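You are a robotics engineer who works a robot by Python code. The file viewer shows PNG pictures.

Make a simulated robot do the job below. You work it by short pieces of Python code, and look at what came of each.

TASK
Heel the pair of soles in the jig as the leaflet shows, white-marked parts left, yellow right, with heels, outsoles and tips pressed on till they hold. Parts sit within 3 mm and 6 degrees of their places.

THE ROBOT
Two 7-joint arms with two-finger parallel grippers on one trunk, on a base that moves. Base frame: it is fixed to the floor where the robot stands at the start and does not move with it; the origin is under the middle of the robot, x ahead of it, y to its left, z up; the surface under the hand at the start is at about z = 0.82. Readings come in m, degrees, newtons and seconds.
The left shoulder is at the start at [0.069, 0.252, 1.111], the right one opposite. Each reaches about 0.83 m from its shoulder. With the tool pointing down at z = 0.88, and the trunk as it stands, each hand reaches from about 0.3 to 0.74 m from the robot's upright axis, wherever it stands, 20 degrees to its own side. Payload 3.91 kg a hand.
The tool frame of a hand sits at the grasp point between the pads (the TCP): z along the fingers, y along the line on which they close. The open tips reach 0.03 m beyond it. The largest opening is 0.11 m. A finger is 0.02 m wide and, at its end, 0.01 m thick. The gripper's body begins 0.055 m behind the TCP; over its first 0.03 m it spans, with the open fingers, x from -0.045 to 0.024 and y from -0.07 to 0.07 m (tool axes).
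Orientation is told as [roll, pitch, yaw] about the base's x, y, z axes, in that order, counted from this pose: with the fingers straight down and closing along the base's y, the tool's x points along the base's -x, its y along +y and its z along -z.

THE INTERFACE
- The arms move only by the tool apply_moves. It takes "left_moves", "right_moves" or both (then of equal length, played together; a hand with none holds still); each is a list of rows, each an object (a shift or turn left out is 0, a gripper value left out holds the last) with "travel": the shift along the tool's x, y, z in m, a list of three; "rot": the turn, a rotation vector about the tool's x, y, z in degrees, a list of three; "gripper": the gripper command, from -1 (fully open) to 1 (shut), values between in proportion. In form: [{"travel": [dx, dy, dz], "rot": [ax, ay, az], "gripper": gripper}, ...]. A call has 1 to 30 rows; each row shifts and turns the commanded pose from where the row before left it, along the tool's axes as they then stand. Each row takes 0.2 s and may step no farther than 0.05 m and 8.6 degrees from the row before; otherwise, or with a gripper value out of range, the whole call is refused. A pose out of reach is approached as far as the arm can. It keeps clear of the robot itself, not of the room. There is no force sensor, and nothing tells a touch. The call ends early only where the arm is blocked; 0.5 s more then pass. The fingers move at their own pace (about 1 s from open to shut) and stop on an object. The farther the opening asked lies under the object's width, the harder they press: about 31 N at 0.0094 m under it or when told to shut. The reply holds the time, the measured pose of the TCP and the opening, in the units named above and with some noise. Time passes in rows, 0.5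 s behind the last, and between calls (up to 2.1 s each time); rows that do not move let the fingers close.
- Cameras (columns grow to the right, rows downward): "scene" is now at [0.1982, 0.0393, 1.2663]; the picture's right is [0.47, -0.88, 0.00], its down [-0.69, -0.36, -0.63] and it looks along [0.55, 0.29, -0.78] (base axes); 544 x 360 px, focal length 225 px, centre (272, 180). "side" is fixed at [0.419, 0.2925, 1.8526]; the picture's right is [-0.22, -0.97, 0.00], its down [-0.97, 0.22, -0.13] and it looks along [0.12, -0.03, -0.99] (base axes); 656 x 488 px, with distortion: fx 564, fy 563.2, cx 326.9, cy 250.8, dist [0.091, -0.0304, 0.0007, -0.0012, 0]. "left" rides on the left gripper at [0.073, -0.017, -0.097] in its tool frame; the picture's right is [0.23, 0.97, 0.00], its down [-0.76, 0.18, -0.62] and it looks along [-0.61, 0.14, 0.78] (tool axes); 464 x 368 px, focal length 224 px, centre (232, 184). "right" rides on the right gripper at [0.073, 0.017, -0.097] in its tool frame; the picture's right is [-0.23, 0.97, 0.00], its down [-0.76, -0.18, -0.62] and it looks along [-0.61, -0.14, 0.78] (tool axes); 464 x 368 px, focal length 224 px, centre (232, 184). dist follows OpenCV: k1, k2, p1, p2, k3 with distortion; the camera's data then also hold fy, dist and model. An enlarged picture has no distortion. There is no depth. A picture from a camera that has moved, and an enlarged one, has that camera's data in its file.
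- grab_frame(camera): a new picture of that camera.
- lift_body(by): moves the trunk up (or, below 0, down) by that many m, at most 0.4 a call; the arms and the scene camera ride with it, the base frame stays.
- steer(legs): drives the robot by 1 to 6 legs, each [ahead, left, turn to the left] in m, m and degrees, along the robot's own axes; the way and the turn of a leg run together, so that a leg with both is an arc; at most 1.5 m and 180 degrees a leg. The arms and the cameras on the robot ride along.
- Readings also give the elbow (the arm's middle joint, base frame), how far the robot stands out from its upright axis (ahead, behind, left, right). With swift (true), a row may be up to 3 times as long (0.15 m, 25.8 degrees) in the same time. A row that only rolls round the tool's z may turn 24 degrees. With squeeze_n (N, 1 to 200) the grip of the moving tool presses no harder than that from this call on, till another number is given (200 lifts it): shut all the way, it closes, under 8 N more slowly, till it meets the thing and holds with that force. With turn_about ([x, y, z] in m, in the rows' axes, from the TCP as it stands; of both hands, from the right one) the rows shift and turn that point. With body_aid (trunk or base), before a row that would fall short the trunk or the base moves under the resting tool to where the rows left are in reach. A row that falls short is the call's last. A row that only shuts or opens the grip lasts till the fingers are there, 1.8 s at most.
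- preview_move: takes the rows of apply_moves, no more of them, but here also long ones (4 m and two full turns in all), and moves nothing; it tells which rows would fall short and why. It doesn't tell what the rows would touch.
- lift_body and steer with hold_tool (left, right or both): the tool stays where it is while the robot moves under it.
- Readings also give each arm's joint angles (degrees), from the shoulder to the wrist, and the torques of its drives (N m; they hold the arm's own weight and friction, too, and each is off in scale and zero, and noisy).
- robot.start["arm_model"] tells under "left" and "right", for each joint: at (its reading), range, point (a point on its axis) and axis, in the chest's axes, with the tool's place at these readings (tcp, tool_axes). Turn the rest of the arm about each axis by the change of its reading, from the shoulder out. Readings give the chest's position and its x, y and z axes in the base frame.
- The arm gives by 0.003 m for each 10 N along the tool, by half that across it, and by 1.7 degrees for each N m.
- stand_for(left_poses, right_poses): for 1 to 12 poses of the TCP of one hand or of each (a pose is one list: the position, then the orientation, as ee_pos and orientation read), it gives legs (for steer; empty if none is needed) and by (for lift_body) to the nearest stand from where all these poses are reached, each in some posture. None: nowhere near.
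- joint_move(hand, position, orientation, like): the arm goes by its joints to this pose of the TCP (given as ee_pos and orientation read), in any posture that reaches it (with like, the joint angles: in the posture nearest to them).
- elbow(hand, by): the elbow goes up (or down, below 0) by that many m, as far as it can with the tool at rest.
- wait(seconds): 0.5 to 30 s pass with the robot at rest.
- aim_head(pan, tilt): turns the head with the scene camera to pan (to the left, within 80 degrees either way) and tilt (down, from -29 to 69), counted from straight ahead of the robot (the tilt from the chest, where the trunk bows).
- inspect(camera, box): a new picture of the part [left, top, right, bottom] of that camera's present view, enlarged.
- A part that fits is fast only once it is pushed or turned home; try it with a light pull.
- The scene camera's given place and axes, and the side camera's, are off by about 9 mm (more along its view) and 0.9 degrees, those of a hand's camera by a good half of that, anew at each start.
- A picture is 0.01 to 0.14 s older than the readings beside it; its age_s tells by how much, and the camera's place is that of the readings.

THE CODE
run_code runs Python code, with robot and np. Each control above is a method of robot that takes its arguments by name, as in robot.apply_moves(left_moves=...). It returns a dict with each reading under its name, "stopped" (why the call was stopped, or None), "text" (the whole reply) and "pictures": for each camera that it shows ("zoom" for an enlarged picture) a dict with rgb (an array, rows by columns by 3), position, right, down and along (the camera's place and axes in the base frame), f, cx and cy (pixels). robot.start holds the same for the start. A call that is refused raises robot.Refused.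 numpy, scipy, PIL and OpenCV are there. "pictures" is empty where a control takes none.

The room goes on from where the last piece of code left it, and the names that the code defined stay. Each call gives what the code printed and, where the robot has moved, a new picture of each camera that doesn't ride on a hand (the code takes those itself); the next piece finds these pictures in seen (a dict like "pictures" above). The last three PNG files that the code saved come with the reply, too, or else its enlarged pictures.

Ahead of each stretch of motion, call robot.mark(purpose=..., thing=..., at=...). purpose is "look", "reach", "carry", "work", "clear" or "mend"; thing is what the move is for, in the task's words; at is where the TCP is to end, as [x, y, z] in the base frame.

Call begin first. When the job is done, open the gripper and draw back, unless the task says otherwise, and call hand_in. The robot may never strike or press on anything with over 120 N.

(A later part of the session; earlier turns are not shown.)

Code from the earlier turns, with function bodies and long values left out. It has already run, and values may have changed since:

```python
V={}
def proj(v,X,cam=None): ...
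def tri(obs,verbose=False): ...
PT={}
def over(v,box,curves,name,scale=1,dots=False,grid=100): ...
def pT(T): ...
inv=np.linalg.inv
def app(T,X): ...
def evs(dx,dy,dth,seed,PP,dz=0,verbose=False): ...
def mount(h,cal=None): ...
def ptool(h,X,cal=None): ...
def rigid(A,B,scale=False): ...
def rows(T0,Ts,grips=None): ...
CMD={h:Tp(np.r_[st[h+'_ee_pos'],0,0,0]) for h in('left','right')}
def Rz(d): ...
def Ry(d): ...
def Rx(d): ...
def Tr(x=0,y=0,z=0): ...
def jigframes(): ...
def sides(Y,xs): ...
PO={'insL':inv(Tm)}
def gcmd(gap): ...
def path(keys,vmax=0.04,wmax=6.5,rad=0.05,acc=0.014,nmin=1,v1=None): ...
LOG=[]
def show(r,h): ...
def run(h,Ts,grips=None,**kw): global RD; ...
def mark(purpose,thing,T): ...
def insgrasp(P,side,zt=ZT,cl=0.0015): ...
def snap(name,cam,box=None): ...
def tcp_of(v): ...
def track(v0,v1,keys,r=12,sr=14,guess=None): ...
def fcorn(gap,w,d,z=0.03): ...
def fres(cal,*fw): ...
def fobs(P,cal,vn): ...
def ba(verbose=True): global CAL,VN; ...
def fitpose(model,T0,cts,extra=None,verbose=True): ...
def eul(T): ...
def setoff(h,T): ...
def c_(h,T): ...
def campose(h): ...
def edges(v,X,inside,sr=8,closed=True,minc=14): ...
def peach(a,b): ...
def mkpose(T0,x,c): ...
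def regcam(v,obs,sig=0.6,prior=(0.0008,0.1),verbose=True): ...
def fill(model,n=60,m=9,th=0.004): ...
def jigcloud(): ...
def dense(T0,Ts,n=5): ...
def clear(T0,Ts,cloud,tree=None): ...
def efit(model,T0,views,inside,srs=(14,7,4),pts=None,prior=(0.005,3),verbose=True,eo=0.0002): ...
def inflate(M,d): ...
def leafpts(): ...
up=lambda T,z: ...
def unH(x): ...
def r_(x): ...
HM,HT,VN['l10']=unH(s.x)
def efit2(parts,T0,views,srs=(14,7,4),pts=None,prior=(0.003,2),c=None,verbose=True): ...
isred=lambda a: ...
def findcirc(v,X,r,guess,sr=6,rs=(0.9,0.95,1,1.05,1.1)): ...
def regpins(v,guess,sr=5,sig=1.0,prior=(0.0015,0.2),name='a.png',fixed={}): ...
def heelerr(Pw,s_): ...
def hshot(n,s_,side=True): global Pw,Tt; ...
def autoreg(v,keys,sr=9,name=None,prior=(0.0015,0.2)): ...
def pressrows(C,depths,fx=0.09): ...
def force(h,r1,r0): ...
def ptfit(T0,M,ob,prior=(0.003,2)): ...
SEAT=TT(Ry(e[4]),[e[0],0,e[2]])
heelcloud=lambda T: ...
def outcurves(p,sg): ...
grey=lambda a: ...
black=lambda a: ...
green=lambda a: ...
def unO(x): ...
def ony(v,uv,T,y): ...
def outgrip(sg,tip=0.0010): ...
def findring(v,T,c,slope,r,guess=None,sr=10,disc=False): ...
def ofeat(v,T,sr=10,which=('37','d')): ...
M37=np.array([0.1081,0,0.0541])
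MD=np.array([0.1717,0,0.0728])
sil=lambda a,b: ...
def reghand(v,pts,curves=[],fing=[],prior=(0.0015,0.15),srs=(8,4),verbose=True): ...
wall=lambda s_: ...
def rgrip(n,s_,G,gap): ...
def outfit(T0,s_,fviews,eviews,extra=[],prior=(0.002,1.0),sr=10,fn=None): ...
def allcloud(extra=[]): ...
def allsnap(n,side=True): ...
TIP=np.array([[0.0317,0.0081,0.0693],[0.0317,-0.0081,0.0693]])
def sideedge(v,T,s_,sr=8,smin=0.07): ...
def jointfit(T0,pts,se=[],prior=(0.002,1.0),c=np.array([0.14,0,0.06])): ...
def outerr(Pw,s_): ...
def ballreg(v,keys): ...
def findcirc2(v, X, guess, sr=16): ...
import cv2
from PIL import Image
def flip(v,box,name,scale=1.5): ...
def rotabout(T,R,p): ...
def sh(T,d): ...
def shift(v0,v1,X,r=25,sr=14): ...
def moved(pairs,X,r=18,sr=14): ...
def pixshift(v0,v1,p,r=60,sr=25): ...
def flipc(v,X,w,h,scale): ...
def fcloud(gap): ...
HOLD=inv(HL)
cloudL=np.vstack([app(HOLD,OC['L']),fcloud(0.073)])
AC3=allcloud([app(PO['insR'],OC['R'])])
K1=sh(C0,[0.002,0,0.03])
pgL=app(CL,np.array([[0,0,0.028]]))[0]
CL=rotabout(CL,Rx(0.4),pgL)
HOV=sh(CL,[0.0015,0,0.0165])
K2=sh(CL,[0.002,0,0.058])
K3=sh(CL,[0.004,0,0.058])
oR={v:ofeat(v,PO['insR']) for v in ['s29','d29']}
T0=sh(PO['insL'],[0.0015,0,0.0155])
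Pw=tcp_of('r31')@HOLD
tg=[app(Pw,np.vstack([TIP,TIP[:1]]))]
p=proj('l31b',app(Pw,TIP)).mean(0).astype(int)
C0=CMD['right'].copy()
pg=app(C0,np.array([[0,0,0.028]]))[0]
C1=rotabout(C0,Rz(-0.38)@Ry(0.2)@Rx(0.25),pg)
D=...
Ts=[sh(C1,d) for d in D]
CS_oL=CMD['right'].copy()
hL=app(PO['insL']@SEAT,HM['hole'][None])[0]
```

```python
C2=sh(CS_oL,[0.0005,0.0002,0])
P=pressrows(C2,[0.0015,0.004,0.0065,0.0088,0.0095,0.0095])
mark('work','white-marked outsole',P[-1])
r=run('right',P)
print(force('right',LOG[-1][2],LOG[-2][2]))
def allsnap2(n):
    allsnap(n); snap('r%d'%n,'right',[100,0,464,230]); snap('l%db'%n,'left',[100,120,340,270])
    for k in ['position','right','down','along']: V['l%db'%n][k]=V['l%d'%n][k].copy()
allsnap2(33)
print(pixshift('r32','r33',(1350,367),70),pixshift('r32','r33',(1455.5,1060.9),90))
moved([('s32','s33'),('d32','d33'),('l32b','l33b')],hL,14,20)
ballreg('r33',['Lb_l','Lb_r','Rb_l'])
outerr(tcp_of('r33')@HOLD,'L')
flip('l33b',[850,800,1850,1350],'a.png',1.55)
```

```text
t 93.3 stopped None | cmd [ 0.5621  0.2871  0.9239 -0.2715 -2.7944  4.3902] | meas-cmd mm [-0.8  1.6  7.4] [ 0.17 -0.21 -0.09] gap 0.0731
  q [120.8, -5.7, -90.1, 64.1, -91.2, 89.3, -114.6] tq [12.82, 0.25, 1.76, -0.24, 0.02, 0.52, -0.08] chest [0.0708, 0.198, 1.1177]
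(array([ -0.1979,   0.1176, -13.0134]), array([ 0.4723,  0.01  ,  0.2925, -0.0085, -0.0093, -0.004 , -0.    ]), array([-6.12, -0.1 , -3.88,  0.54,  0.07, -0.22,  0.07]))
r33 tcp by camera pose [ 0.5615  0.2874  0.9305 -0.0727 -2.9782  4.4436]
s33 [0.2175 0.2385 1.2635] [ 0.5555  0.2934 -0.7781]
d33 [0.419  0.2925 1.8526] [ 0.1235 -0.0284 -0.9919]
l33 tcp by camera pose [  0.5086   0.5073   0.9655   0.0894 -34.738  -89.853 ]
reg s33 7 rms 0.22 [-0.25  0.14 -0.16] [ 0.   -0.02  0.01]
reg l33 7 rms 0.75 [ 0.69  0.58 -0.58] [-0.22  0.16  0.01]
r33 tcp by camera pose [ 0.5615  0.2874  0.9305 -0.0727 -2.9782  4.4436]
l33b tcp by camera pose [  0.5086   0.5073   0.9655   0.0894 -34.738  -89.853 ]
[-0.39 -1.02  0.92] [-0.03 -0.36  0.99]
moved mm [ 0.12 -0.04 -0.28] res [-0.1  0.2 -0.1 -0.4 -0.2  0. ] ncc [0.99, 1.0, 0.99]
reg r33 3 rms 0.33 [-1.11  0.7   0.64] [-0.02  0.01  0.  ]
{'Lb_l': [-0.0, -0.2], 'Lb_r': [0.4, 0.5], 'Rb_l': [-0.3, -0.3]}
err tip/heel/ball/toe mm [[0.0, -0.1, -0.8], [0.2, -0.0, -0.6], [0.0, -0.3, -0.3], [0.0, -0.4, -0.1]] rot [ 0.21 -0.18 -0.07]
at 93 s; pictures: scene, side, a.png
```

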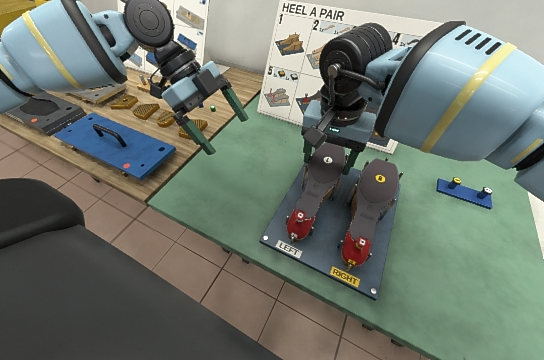

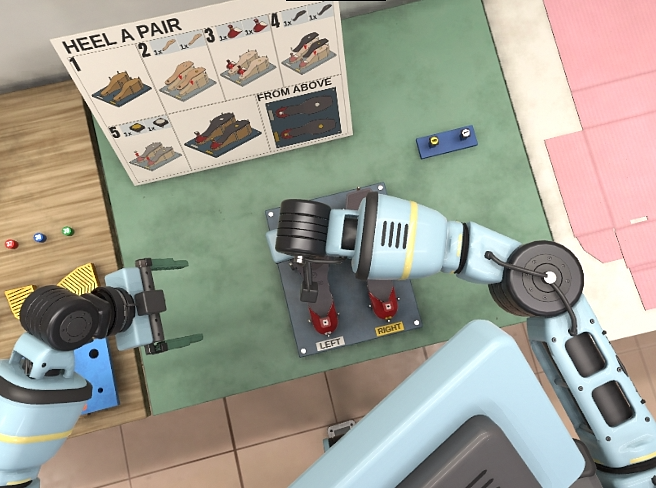

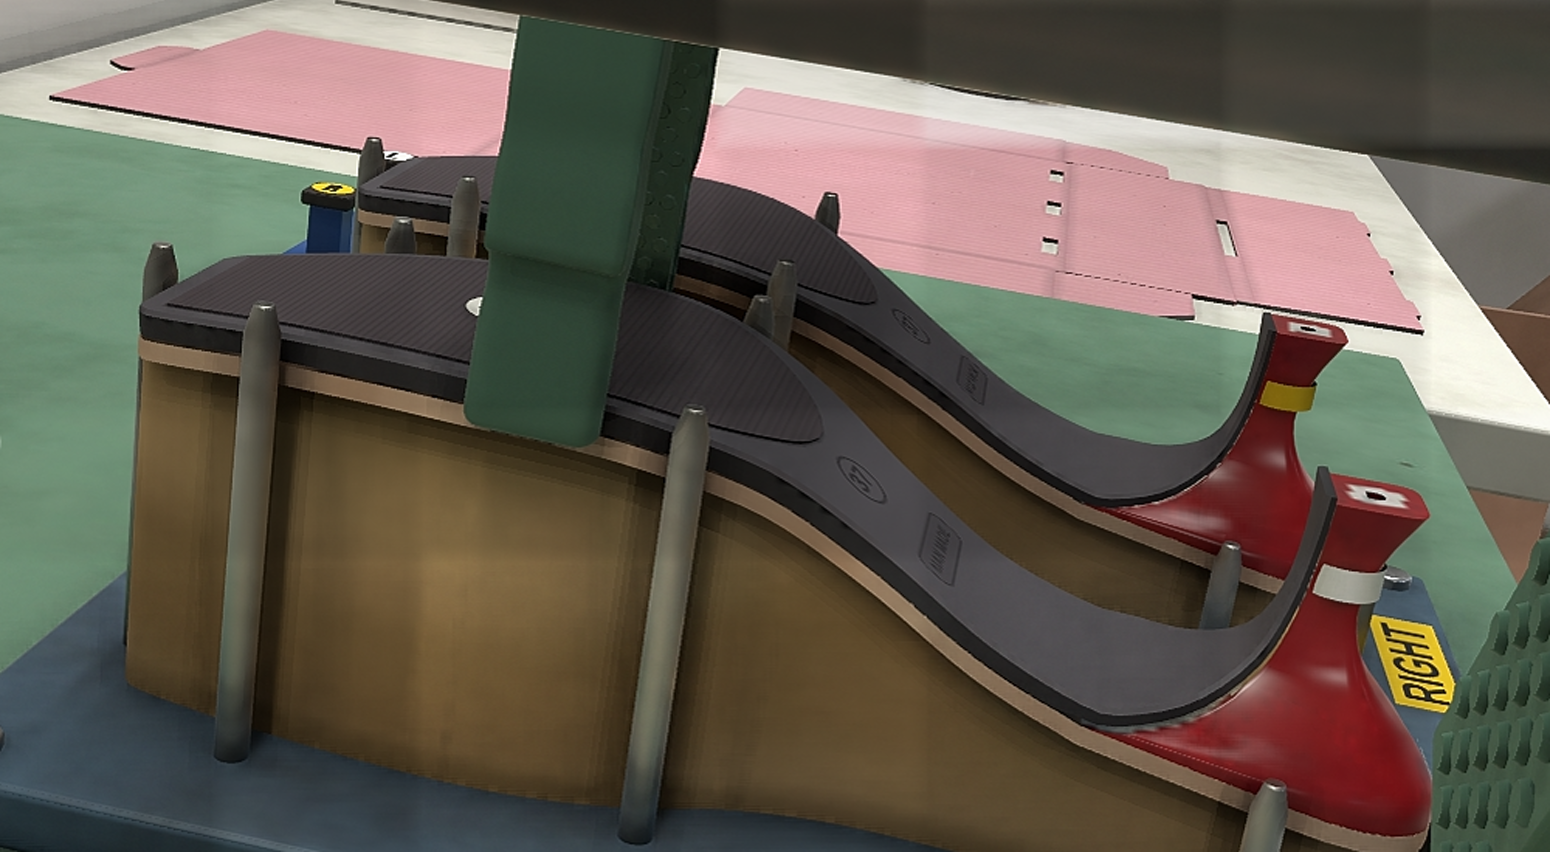

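```python
rowsI=[]
for k in ['l32b','l33b']:
    rowsI.append(np.hstack([flipc(k,X,130,110,4) for X in [[0.625,0.31,0.896],[0.46,0.31,0.863],[0.433,0.288,0.895]]]))
k='l33b'
rowsI.append(np.hstack([flipc(k,X,87,73,6)[:438,:520] for X in [[0.625,0.2,0.896],[0.46,0.2,0.863],[0.433,0.178,0.895]]]))
Image.fromarray(np.vstack(rowsI)).save('a.png')
def cropc(v,X,w,h,scale):
    p=proj(v,np.atleast_2d(X))[0]
    a=cv2.getRectSubPix(V[v]['rgb'],(w,h),tuple(map(float,p)))
    return np.ascontiguousarray(cv2.resize(a,None,fx=scale,fy=scale,interpolation=cv2.INTER_CUBIC))
Image.fromarray(np.vstack([np.hstack([cropc(k,X,220,220,3.3) for X in [[0.43,0.288,0.87],[0.43,0.178,0.87]]]) for k in ['d33','s33']])).save('b.png')
```

```text
at 93 s; pictures: a.png, b.png
```

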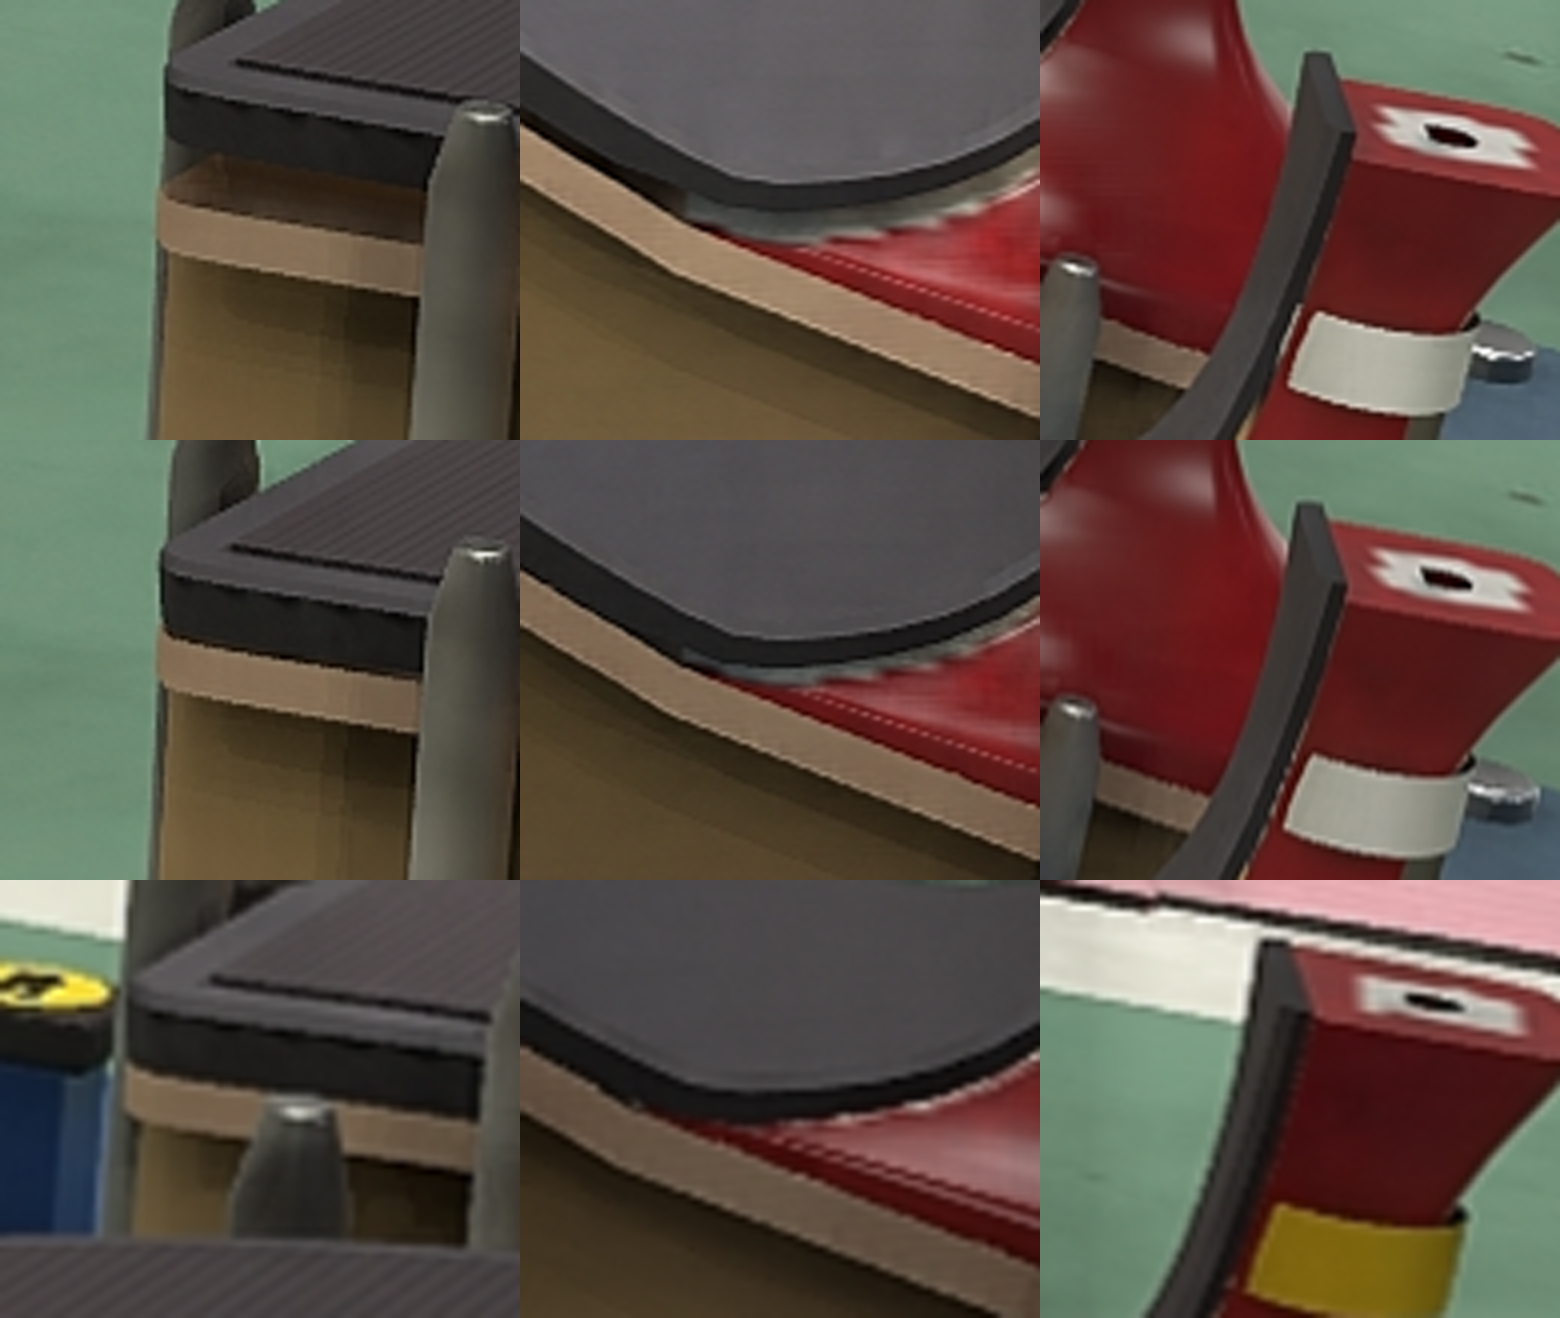

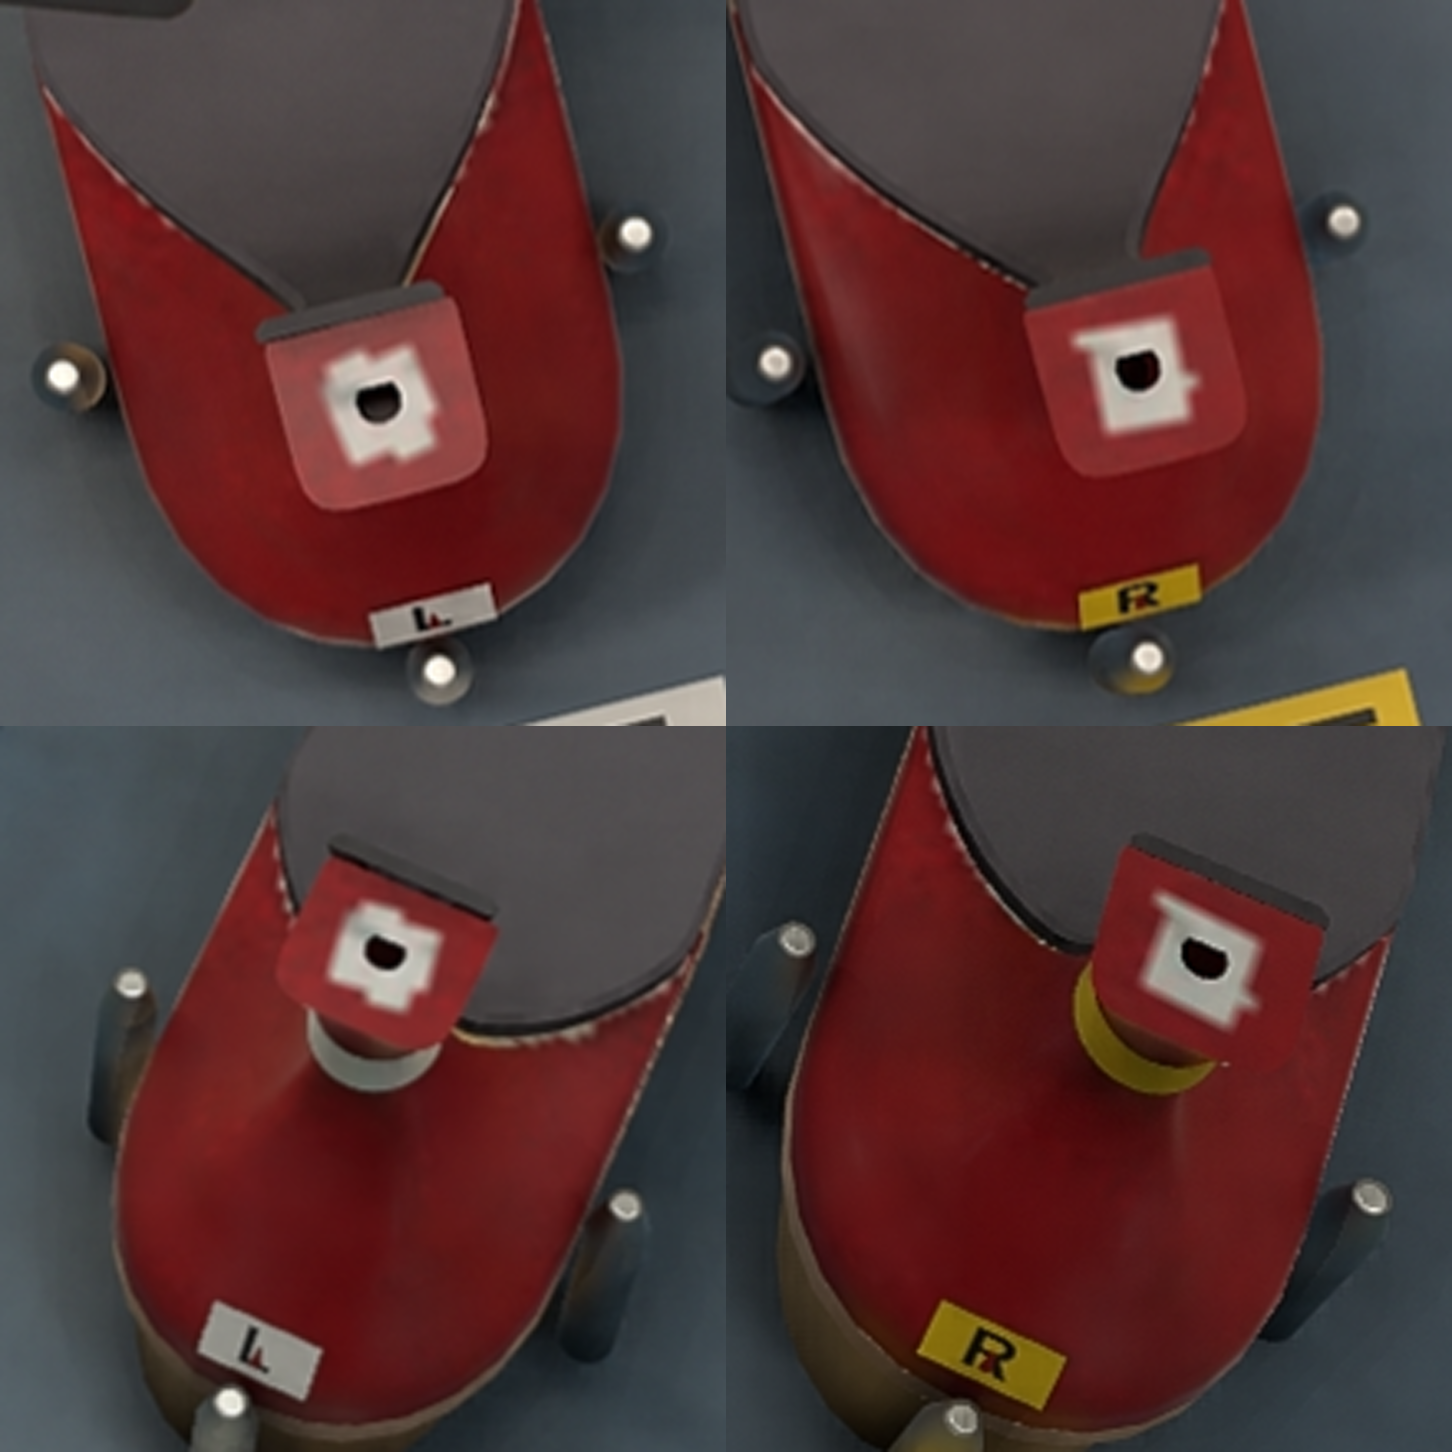

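```python
C2b=sh(C2,[0.0004,0,0])
P=pressrows(C2b,[0.011,0.0125,0.013,0.013])
mark('work','white-marked outsole',P[-1])
r=run('right',P)
print(force('right',LOG[-1][2],LOG[-3][2]))
allsnap2(34)
print(pixshift('r33','r34',(1350,367),70),pixshift('r33','r34',(1455.5,1060.9),90))
moved([('s33','s34'),('d33','d34'),('l33b','l34b')],hL,14,20)
ballreg('r34',['Lb_l','Lb_r','Rb_l'])
outerr(tcp_of('r34')@HOLD,'L')
def seam(ks,y=0.288,name='a.png'):
    Image.fromarray(np.vstack([np.hstack([flipc(k,X,130,100,3) for X in [[0.625,y+0.022,0.896],[0.562,y+0.04,0.903],[0.46,y+0.022,0.863],[0.433,y,0.895]]]) for k in ks])).save(name)
seam(['l32b','l33b','l34b'])
```

```text
t 94.2 stopped None | cmd [ 0.5628  0.2871  0.9204 -0.2715 -2.7944  4.3902] | meas-cmd mm [-1.4  1.6 10.8] [ 0.17 -0.21 -0.09] gap 0.0731
  q [120.8, -5.8, -90.1, 63.9, -91.2, 89.3, -114.7] tq [10.4, 0.83, 0.38, -1.49, -0.42, 0.18, -0.13] chest [0.0698, 0.1994, 1.1175]
(array([  4.092 ,   1.7646, -19.3606]), array([ 0.4728,  0.0102,  0.2919, -0.0086, -0.0094, -0.004 , -0.    ]), array([-8.54,  0.48, -5.26, -0.71, -0.37, -0.56,  0.02]))
r34 tcp by camera pose [ 0.5616  0.2874  0.9304 -0.0734 -2.9701  4.4487]
s34 [0.2168 0.2384 1.2636] [ 0.5559  0.2935 -0.7777]
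d34 [0.419  0.2925 1.8526] [ 0.1235 -0.0284 -0.9919]
l34 tcp by camera pose [  0.508    0.5063   0.965    0.1356 -34.769  -89.8796]
reg s34 7 rms 0.22 [-0.21  0.15 -0.22] [ 0.   -0.02  0.01]
reg l34 7 rms 0.63 [0.81 1.5  0.25] [-0.19  0.18  0.01]
r34 tcp by camera pose [ 0.5616  0.2874  0.9304 -0.0734 -2.9701  4.4487]
l34b tcp by camera pose [  0.508    0.5063   0.965    0.1356 -34.769  -89.8796]
[-0.03 -0.03  0.99] [-0.03 -0.01  0.99]
moved mm [ 0.13  0.02 -0.32] res [-0.   0.2 -0.2 -0.4 -0.2  0.1] ncc [1.0, 1.0, 0.99]
reg r34 3 rms 0.41 [-1.15  0.72  0.64] [-0.03  0.01 -0.01]
{'Lb_l': [-0.1, -0.2], 'Lb_r': [0.6, 0.5], 'Rb_l': [-0.5, -0.3]}
err tip/heel/ball/toe mm [[0.1, -0.1, -0.8], [0.2, -0.0, -0.7], [0.1, -0.3, -0.5], [0.1, -0.4, -0.2]] rot [ 0.2  -0.18 -0.08]
at 94 s; pictures: scene, side, a.png
```

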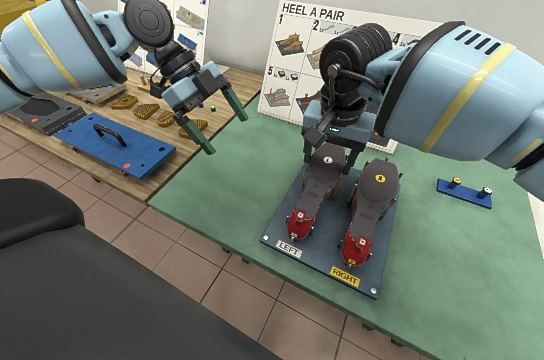

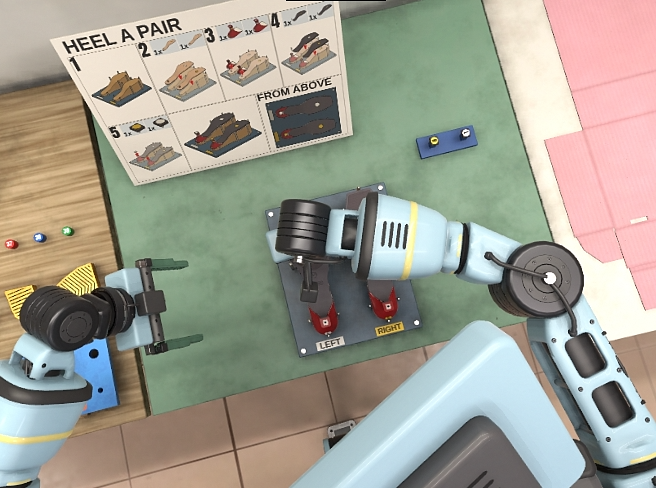

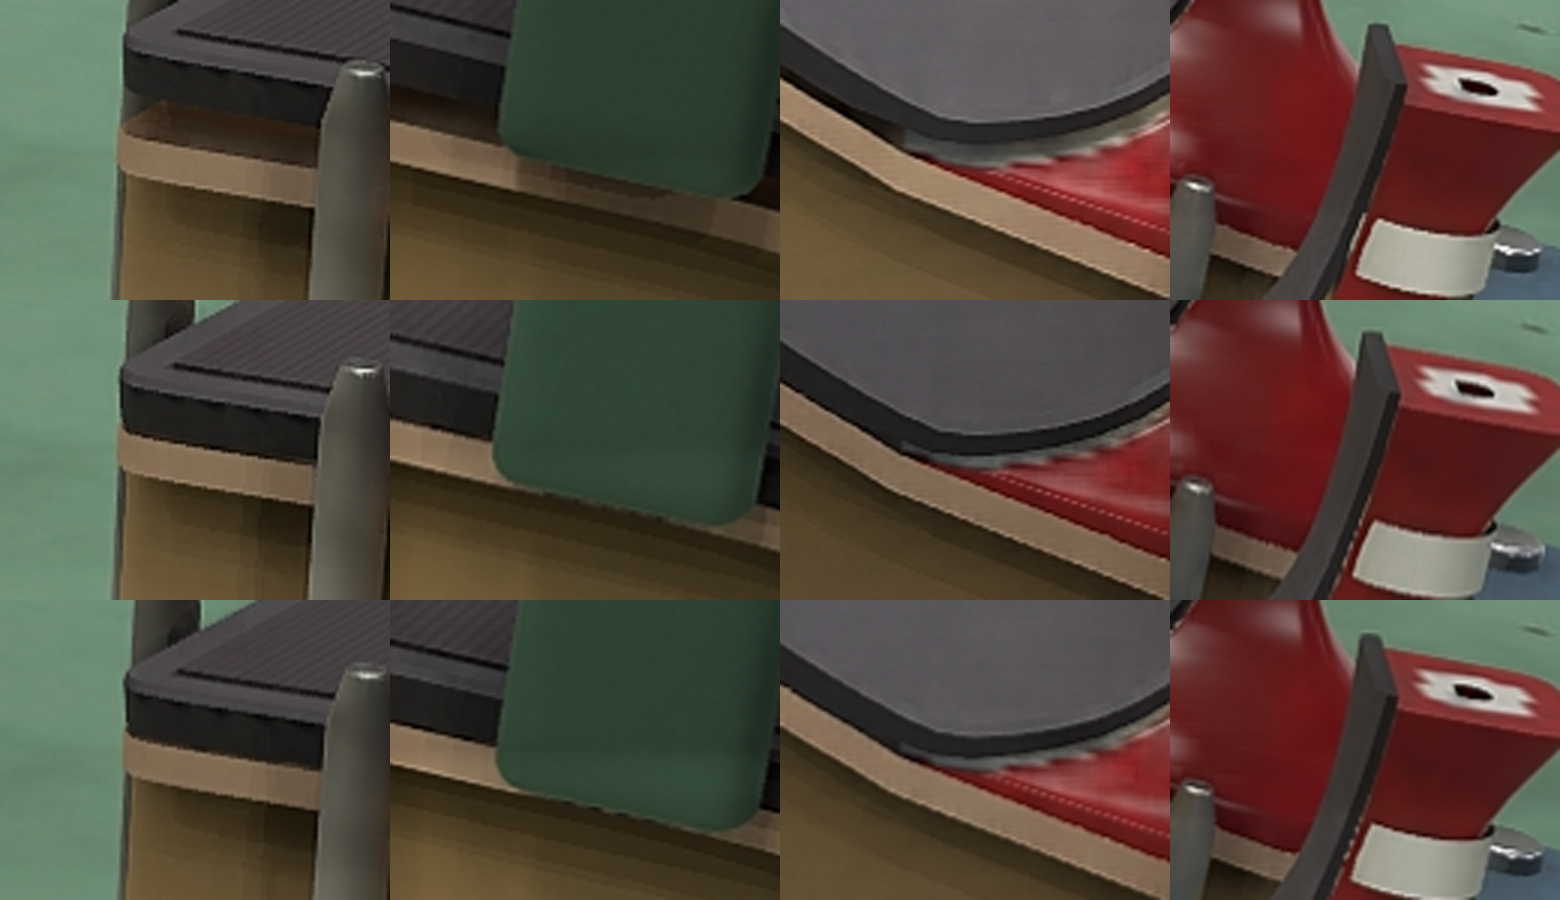

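```python
CSEAT_L=sh(C2b,[0,0,-0.0022])
P=pressrows(CSEAT_L,[0.006,0.002])+[sh(CSEAT_L,[0,0,0.001]),sh(CSEAT_L,[0,0,0.003]),sh(CSEAT_L,[0,0,0.004]),sh(CSEAT_L,[0,0,0.004])]
mark('work','white-marked outsole',P[-1])
r=run('right',P)
allsnap2(35)
print(pixshift('r34','r35',(1350,367),70),pixshift('r34','r35',(1455.5,1060.9),90))
moved([('s34','s35'),('d34','d35'),('l34b','l35b')],hL,14,25)
ballreg('r35',['Lb_l','Lb_r','Rb_l'])
outerr(tcp_of('r35')@HOLD,'L')
seam(['l34b','l35b'])
flip('l35b',[850,800,1850,1350],'b.png',1.55)
```

```text
t 95.6 stopped None | cmd [ 0.5616  0.2871  0.9352 -0.2715 -2.7944  4.3902] | meas-cmd mm [-0.2  2.2 -1.8] [ 0.27 -0.21  0.11] gap 0.0731
  q [121.1, -5.8, -89.9, 64.0, -90.9, 89.6, -114.7] tq [20.39, -0.17, 6.58, -0.89, -0.15, 0.42, -0.02] chest [0.0718, 0.1995, 1.1169]
r35 tcp by camera pose [ 0.5616  0.2874  0.9344 -0.065  -2.7487  4.4347]
s35 [0.2188 0.2386 1.2632] [ 0.5547  0.2933 -0.7787]
d35 [0.419  0.2925 1.8526] [ 0.1235 -0.0284 -0.9919]
l35 tcp by camera pose [  0.5093   0.5068   0.9644  -0.0836 -34.6767 -89.6797]
reg s35 7 rms 0.19 [-0.07  0.14 -0.28] [ 0.01 -0.01  0.02]
reg l35 7 rms 0.69 [ 1.34  1.05 -0.  ] [-0.32  0.05 -0.08]
r35 tcp by camera pose [ 0.5616  0.2874  0.9344 -0.065  -2.7487  4.4347]
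l35b tcp by camera pose [  0.5093   0.5068   0.9644  -0.0836 -34.6767 -89.6797]
[0.02 0.   0.99] [0.06 0.05 0.99]
moved mm [ 0.28  0.2  -0.43] res [-0.4  0.7 -0.2  0.   0.5  0.5] ncc [0.99, 0.99, 0.99]
reg r35 3 rms 0.14 [-0.25  0.68 -1.04] [-0.01  0.01  0.05]
{'Lb_l': [-0.1, -0.2], 'Lb_r': [0.2, 0.2], 'Rb_l': [-0.1, -0.1]}
err tip/heel/ball/toe mm [[0.8, -0.1, 2.0], [0.8, 0.0, 1.9], [0.8, -0.2, 1.9], [0.8, -0.2, 1.8]] rot [ 0.21  0.05 -0.04]
at 96 s; pictures: scene, side, a.png, b.png
```

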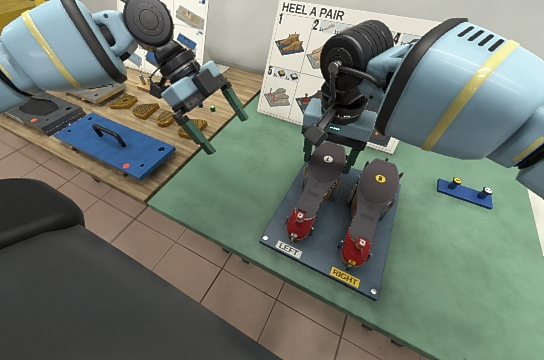

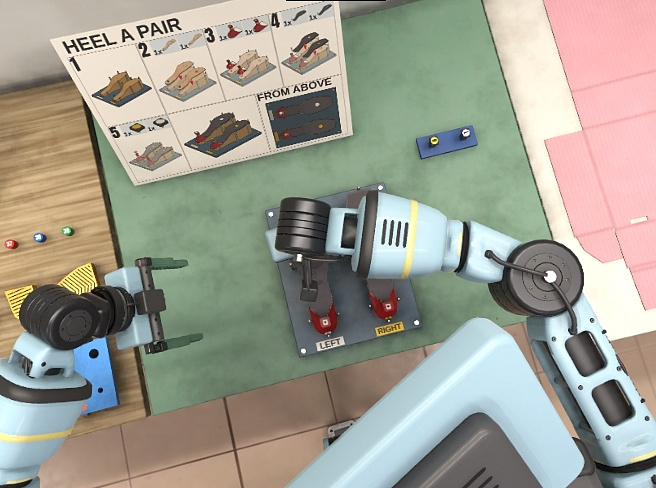

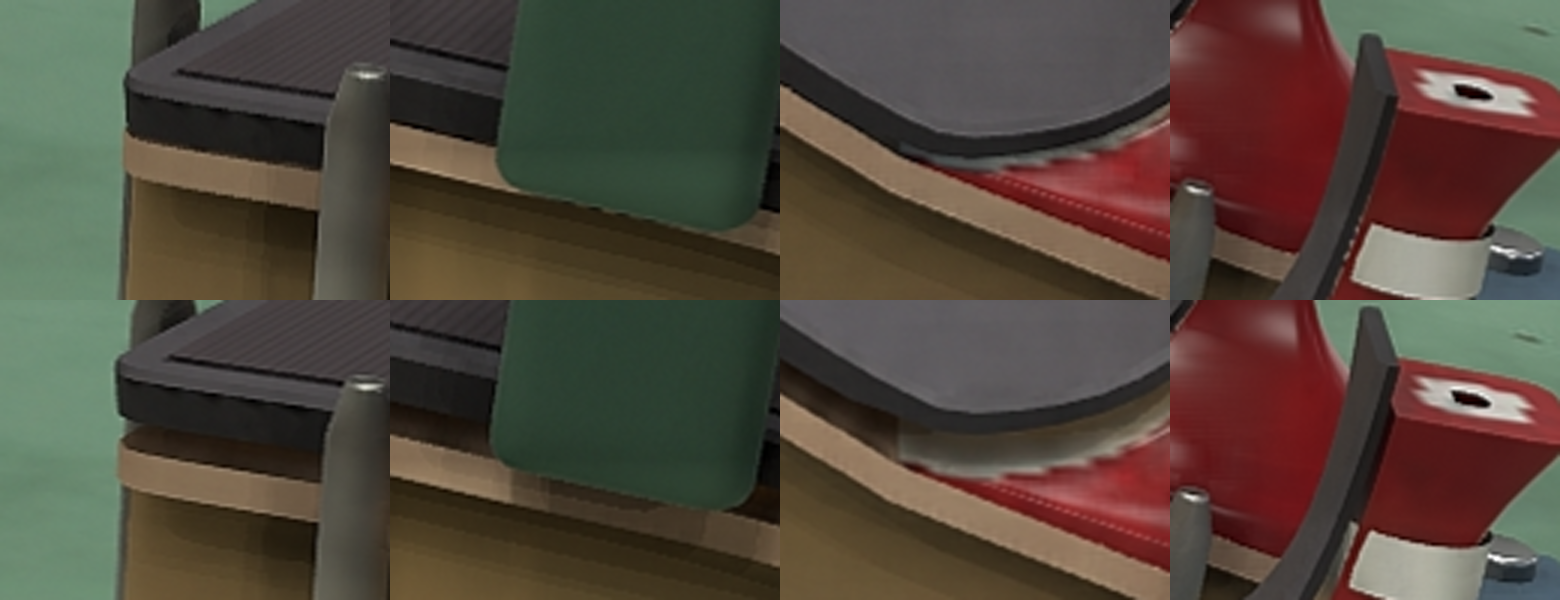

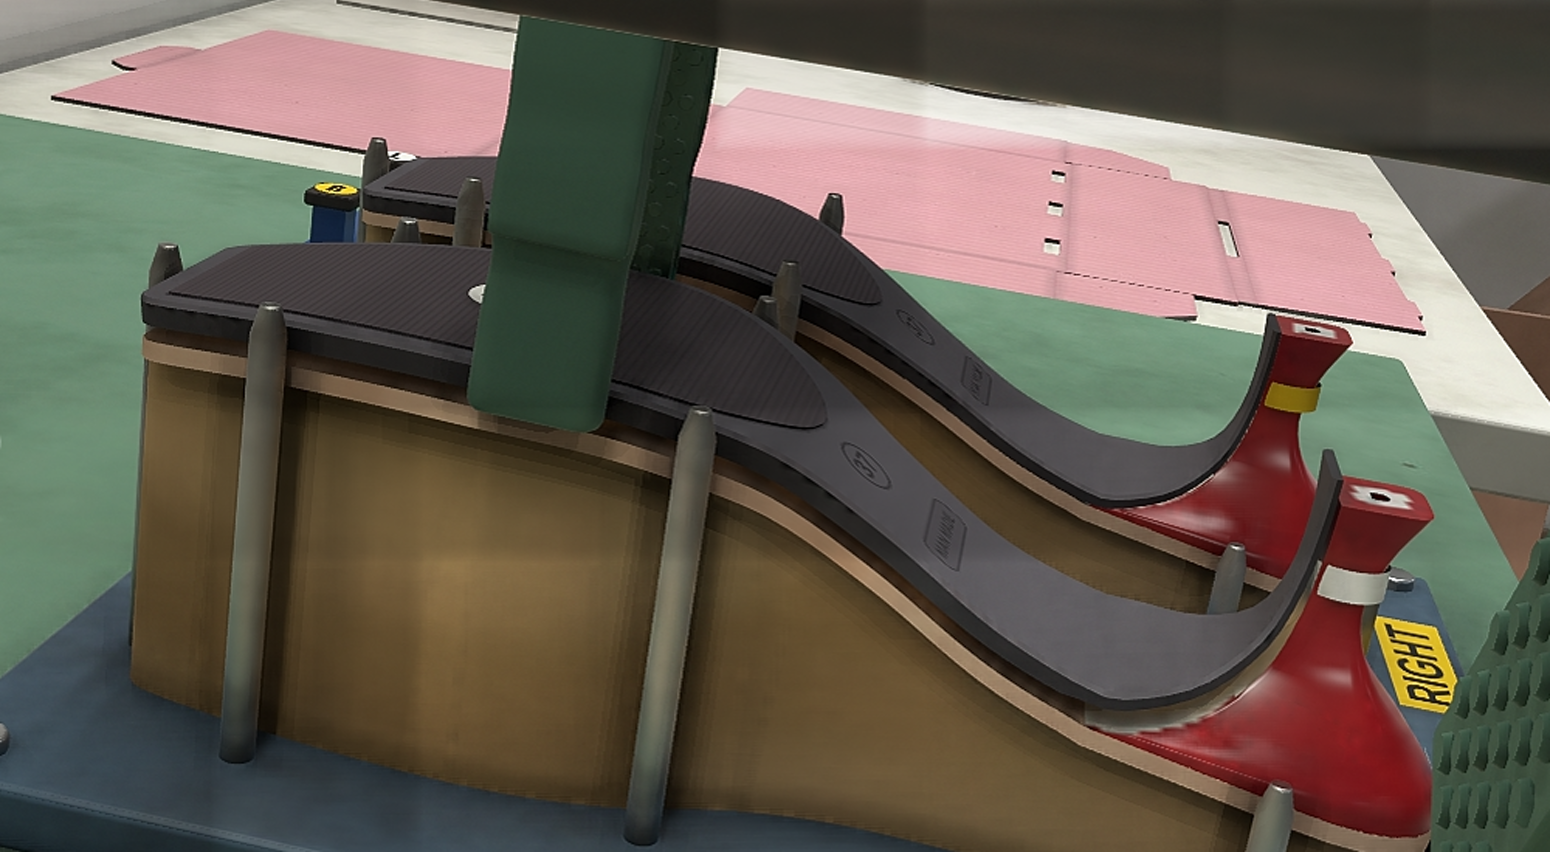

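```python
for k in ['d31','d32','d33','d34','d35']:
    print(k, np.round(V[k]['position'],5))
X=np.array([0.43,0.288,0.9])
Image.fromarray(np.vstack([np.hstack([cropc(k,X,100,110,4) for k in ks]) for ks in [['d31','d32','d33','d35'],['s31','s32','s33','s35']]])).save('a.png')
ph=proj('d31',hL[None])[0]
ex=np.array(proj('d31',(hL+[0.001,0,0])[None])[0]-ph); ey=np.array(proj('d31',(hL+[0,0.001,0])[None])[0]-ph)
B=np.linalg.inv(np.c_[ex,ey])
for k in ['d32','d33','d34','d35']:
    a=pixshift('d31',k,ph,16,10); lab=proj('d31',app(PO['insL'],np.array([[0.004,0,0.025]])))[0]; b=pixshift('d31',k,lab,12,10)
    pin=pixshift('d31',k,proj('d31',PT['Lh_l'][None])[0],10,6)
    print(k,'hole',np.round(B@a[:2],2),'label',np.round(B@b[:2],2),'pin',np.round(B@pin[:2],2))
for n in [31,32,33,34,35]:
    Pw=tcp_of('r%d'%n)@HOLD
    o=ofeat('s%d'%n,Pw,sr=14)
    print(n, np.round(o['37']-proj('s%d'%n,app(Pw,M37[None]))[0],1), np.round(o['d']-proj('s%d'%n,app(Pw,MD[None]))[0],1))
Image.fromarray(np.vstack([np.hstack([flipc(k,X,130,130,3) for k in ['l31b','l32b','l33b','l35b']]) for X in [[0.63,0.30,0.9],[0.415,0.30,0.86]]])).save('b.png')
```

```text
d31 [0.419  0.2925 1.8526]
d32 [0.419  0.2925 1.8526]
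d33 [0.419  0.2925 1.8526]
d34 [0.419  0.2925 1.8526]
d35 [0.419  0.2925 1.8526]
d32 hole [-0.55 -0.03] label [-0.39 -0.07] pin [-0. -0.]
d33 hole [-0.55 -0.06] label [-0.4  -0.08] pin [-0.   -0.01]
d34 hole [-0.54 -0.06] label [-0.39 -0.08] pin [-0.   -0.01]
d35 hole [-0.26  0.09] label [-0.19  0.06] pin [-0.01 -0.  ]
s31 37 [   8.3  1900.86 1087.22    0.98] s31 disc [  34.3  1972.29  925.11    1.03]
31 [-1. -1.] [-1. -1.]
s32 37 [   7.9  1896.03 1116.78    0.98] s32 disc [  33.8  1969.3   956.59    1.03]
32 [-1.5  0. ] [-0.5 -1. ]
s33 37 [   7.4  1895.11 1118.37    0.98] s33 disc [  33.9  1967.89  960.21    1.02]
33 [-1.5 -1.5] [-0.5 -1. ]
s34 37 [   7.3  1895.43 1117.84    0.98] s34 disc [  33.6  1968.14  959.94    1.02]
34 [-1.5 -1.5] [-0.5 -1. ]
s35 37 [   7.4  1896.27 1113.39    0.98] s35 disc [  33.7  1969.27  954.79    1.02]
35 [-1.5 -1.5] [-0.5 -1. ]
at 96 s; pictures: a.png, b.png
```

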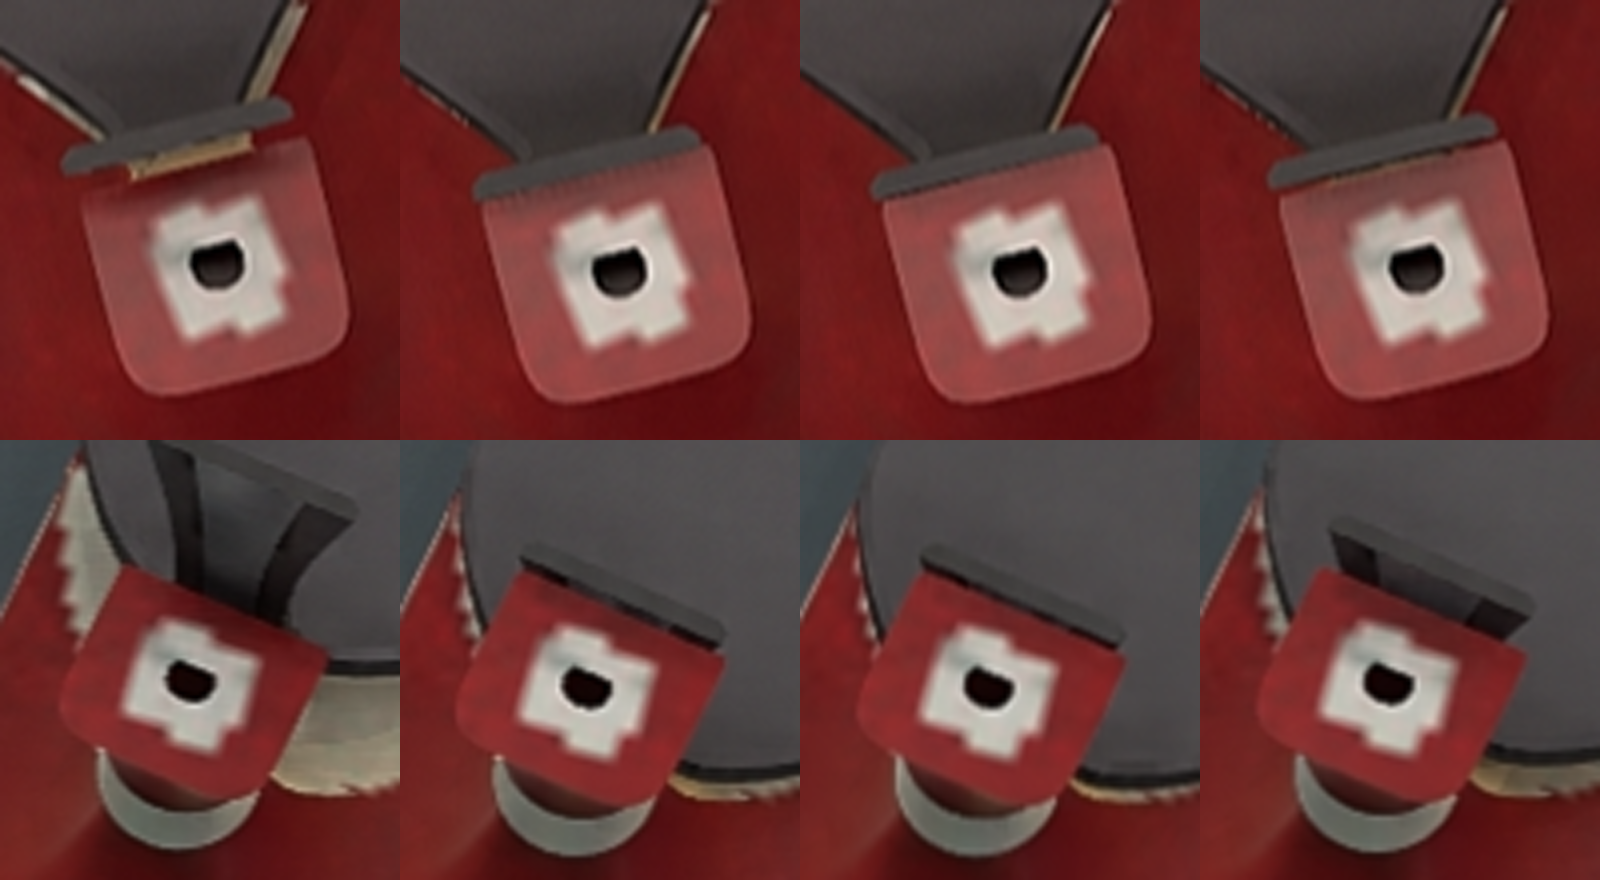

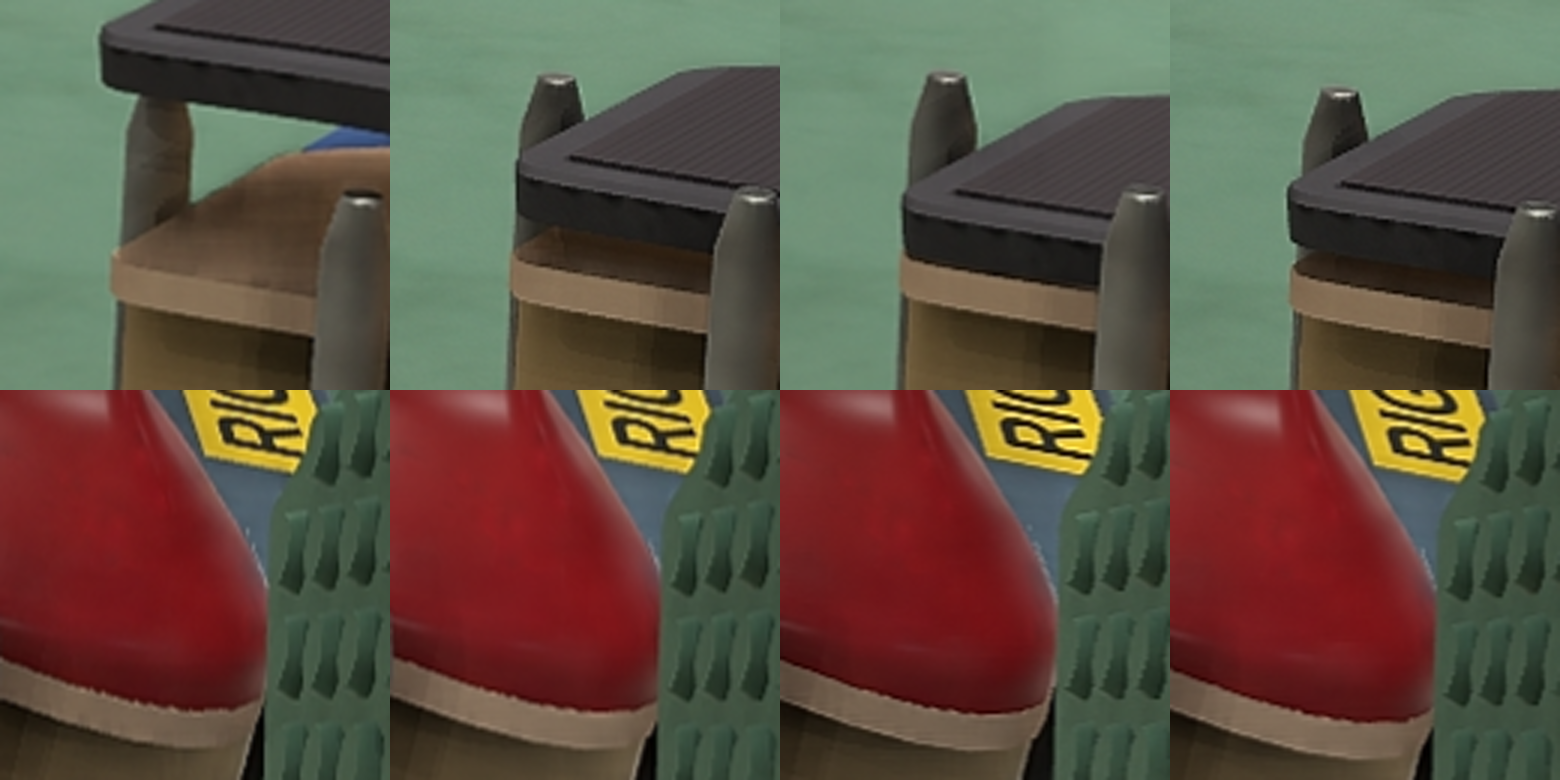

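```python
C0=CMD['right'].copy()
pg=app(C0,np.array([[0,0,0.028]]))[0]
C1=sh(rotabout(C0,Rz(0.22)@Ry(-0.5)@Rx(-0.1),pg),[0.0002,0.0002,0])
zs=0.9323-C1[2,3]
Ts=[sh(C0,[0,0,0.004]),sh(C1,[0,0,0.009]),sh(C1,[0,0,0.012]),sh(C1,[0,0,0.0105]),sh(C1,[0,0,0.006]),sh(C1,[0,0,0.002]),sh(C1,[0,0,zs+0.0015]),sh(C1,[0,0,zs])]
for T in Ts: print(pT(T))
mark('mend','white-marked outsole',Ts[-1])
r=run('right',Ts)
CS_oL2=CMD['right'].copy()
allsnap2(36)
print(pixshift('r35','r36',(1350,367),70),pixshift('r35','r36',(1455.5,1060.9),90))
def heelsh(k,k0='d31'):
    a=pixshift(k0,k,ph,16,10); b=pixshift(k0,k,lab,12,10)
    print(k,'hole',np.round(B@a[:2],2),'label',np.round(B@b[:2],2))
heelsh('d36')
ballreg('r36',['Lb_l','Lb_r','Rb_l'])
outerr(tcp_of('r36')@HOLD,'L')
seam(['l34b','l35b','l36b'])
Image.fromarray(np.vstack([np.hstack([cropc(k,[0.43,0.288,0.9],100,110,4) for k in ks]) for ks in [['d33','d35','d36'],['s33','s35','s36']]])).save('b.png')
```

```text
[ 0.5616  0.2871  0.9392 -0.2715 -2.7944  4.3902]
[ 0.5616  0.2873  0.9442 -0.4097 -3.2853  4.6171]
[ 0.5616  0.2873  0.9472 -0.4097 -3.2853  4.6171]
[ 0.5616  0.2873  0.9457 -0.4097 -3.2853  4.6171]
[ 0.5616  0.2873  0.9412 -0.4097 -3.2853  4.6171]
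[ 0.5616  0.2873  0.9372 -0.4097 -3.2853  4.6171]
[ 0.5616  0.2873  0.9338 -0.4097 -3.2853  4.6171]
[ 0.5616  0.2873  0.9323 -0.4097 -3.2853  4.6171]
t 97.3 stopped None | cmd [ 0.5616  0.2873  0.9323 -0.4097 -3.2853  4.6171] | meas-cmd mm [-1.1  1.6  0.9] [ 0.11 -0.31  0.08] gap 0.0731
  q [121.1, -5.7, -90.2, 64.6, -91.4, 89.3, -114.4] tq [18.86, 1.24, 5.93, -1.7, -0.3, 0.65, -0.12] chest [0.0715, 0.1995, 1.1169]
r36 tcp by camera pose [ 0.5607  0.2878  0.933  -0.2817 -3.5118  4.6995]
s36 [0.2184 0.2386 1.2633] [ 0.5548  0.2934 -0.7785]
d36 [0.419  0.2925 1.8526] [ 0.1235 -0.0284 -0.9919]
l36 tcp by camera pose [  0.509    0.5068   0.9642  -0.0935 -34.6769 -89.6696]
reg s36 7 rms 0.26 [ 0.    0.13 -0.32] [ 0.01 -0.02  0.02]
reg l36 7 rms 0.80 [0.96 1.36 0.18] [-0.3   0.04 -0.04]
r36 tcp by camera pose [ 0.5607  0.2878  0.933  -0.2817 -3.5118  4.6995]
l36b tcp by camera pose [  0.509    0.5068   0.9642  -0.0935 -34.6769 -89.6696]
[ 0.02 -0.05  0.75] [ 0.02 -0.08  0.99]
d36 hole [0.28 0.06] label [0.21 0.02]
reg r36 3 rms 0.31 [0.54 0.55 0.46] [-0.01 -0.01 -0.05]
{'Lb_l': [-0.1, 0.1], 'Lb_r': [0.6, 0.1], 'Rb_l': [-0.4, -0.1]}
err tip/heel/ball/toe mm [[1.1, -0.4, 0.3], [1.7, -0.3, 0.8], [1.2, -0.1, 2.0], [1.2, 0.0, 3.0]] rot [ 0.04 -0.76  0.12]
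at 97 s; pictures: scene, side, a.png, b.png
```

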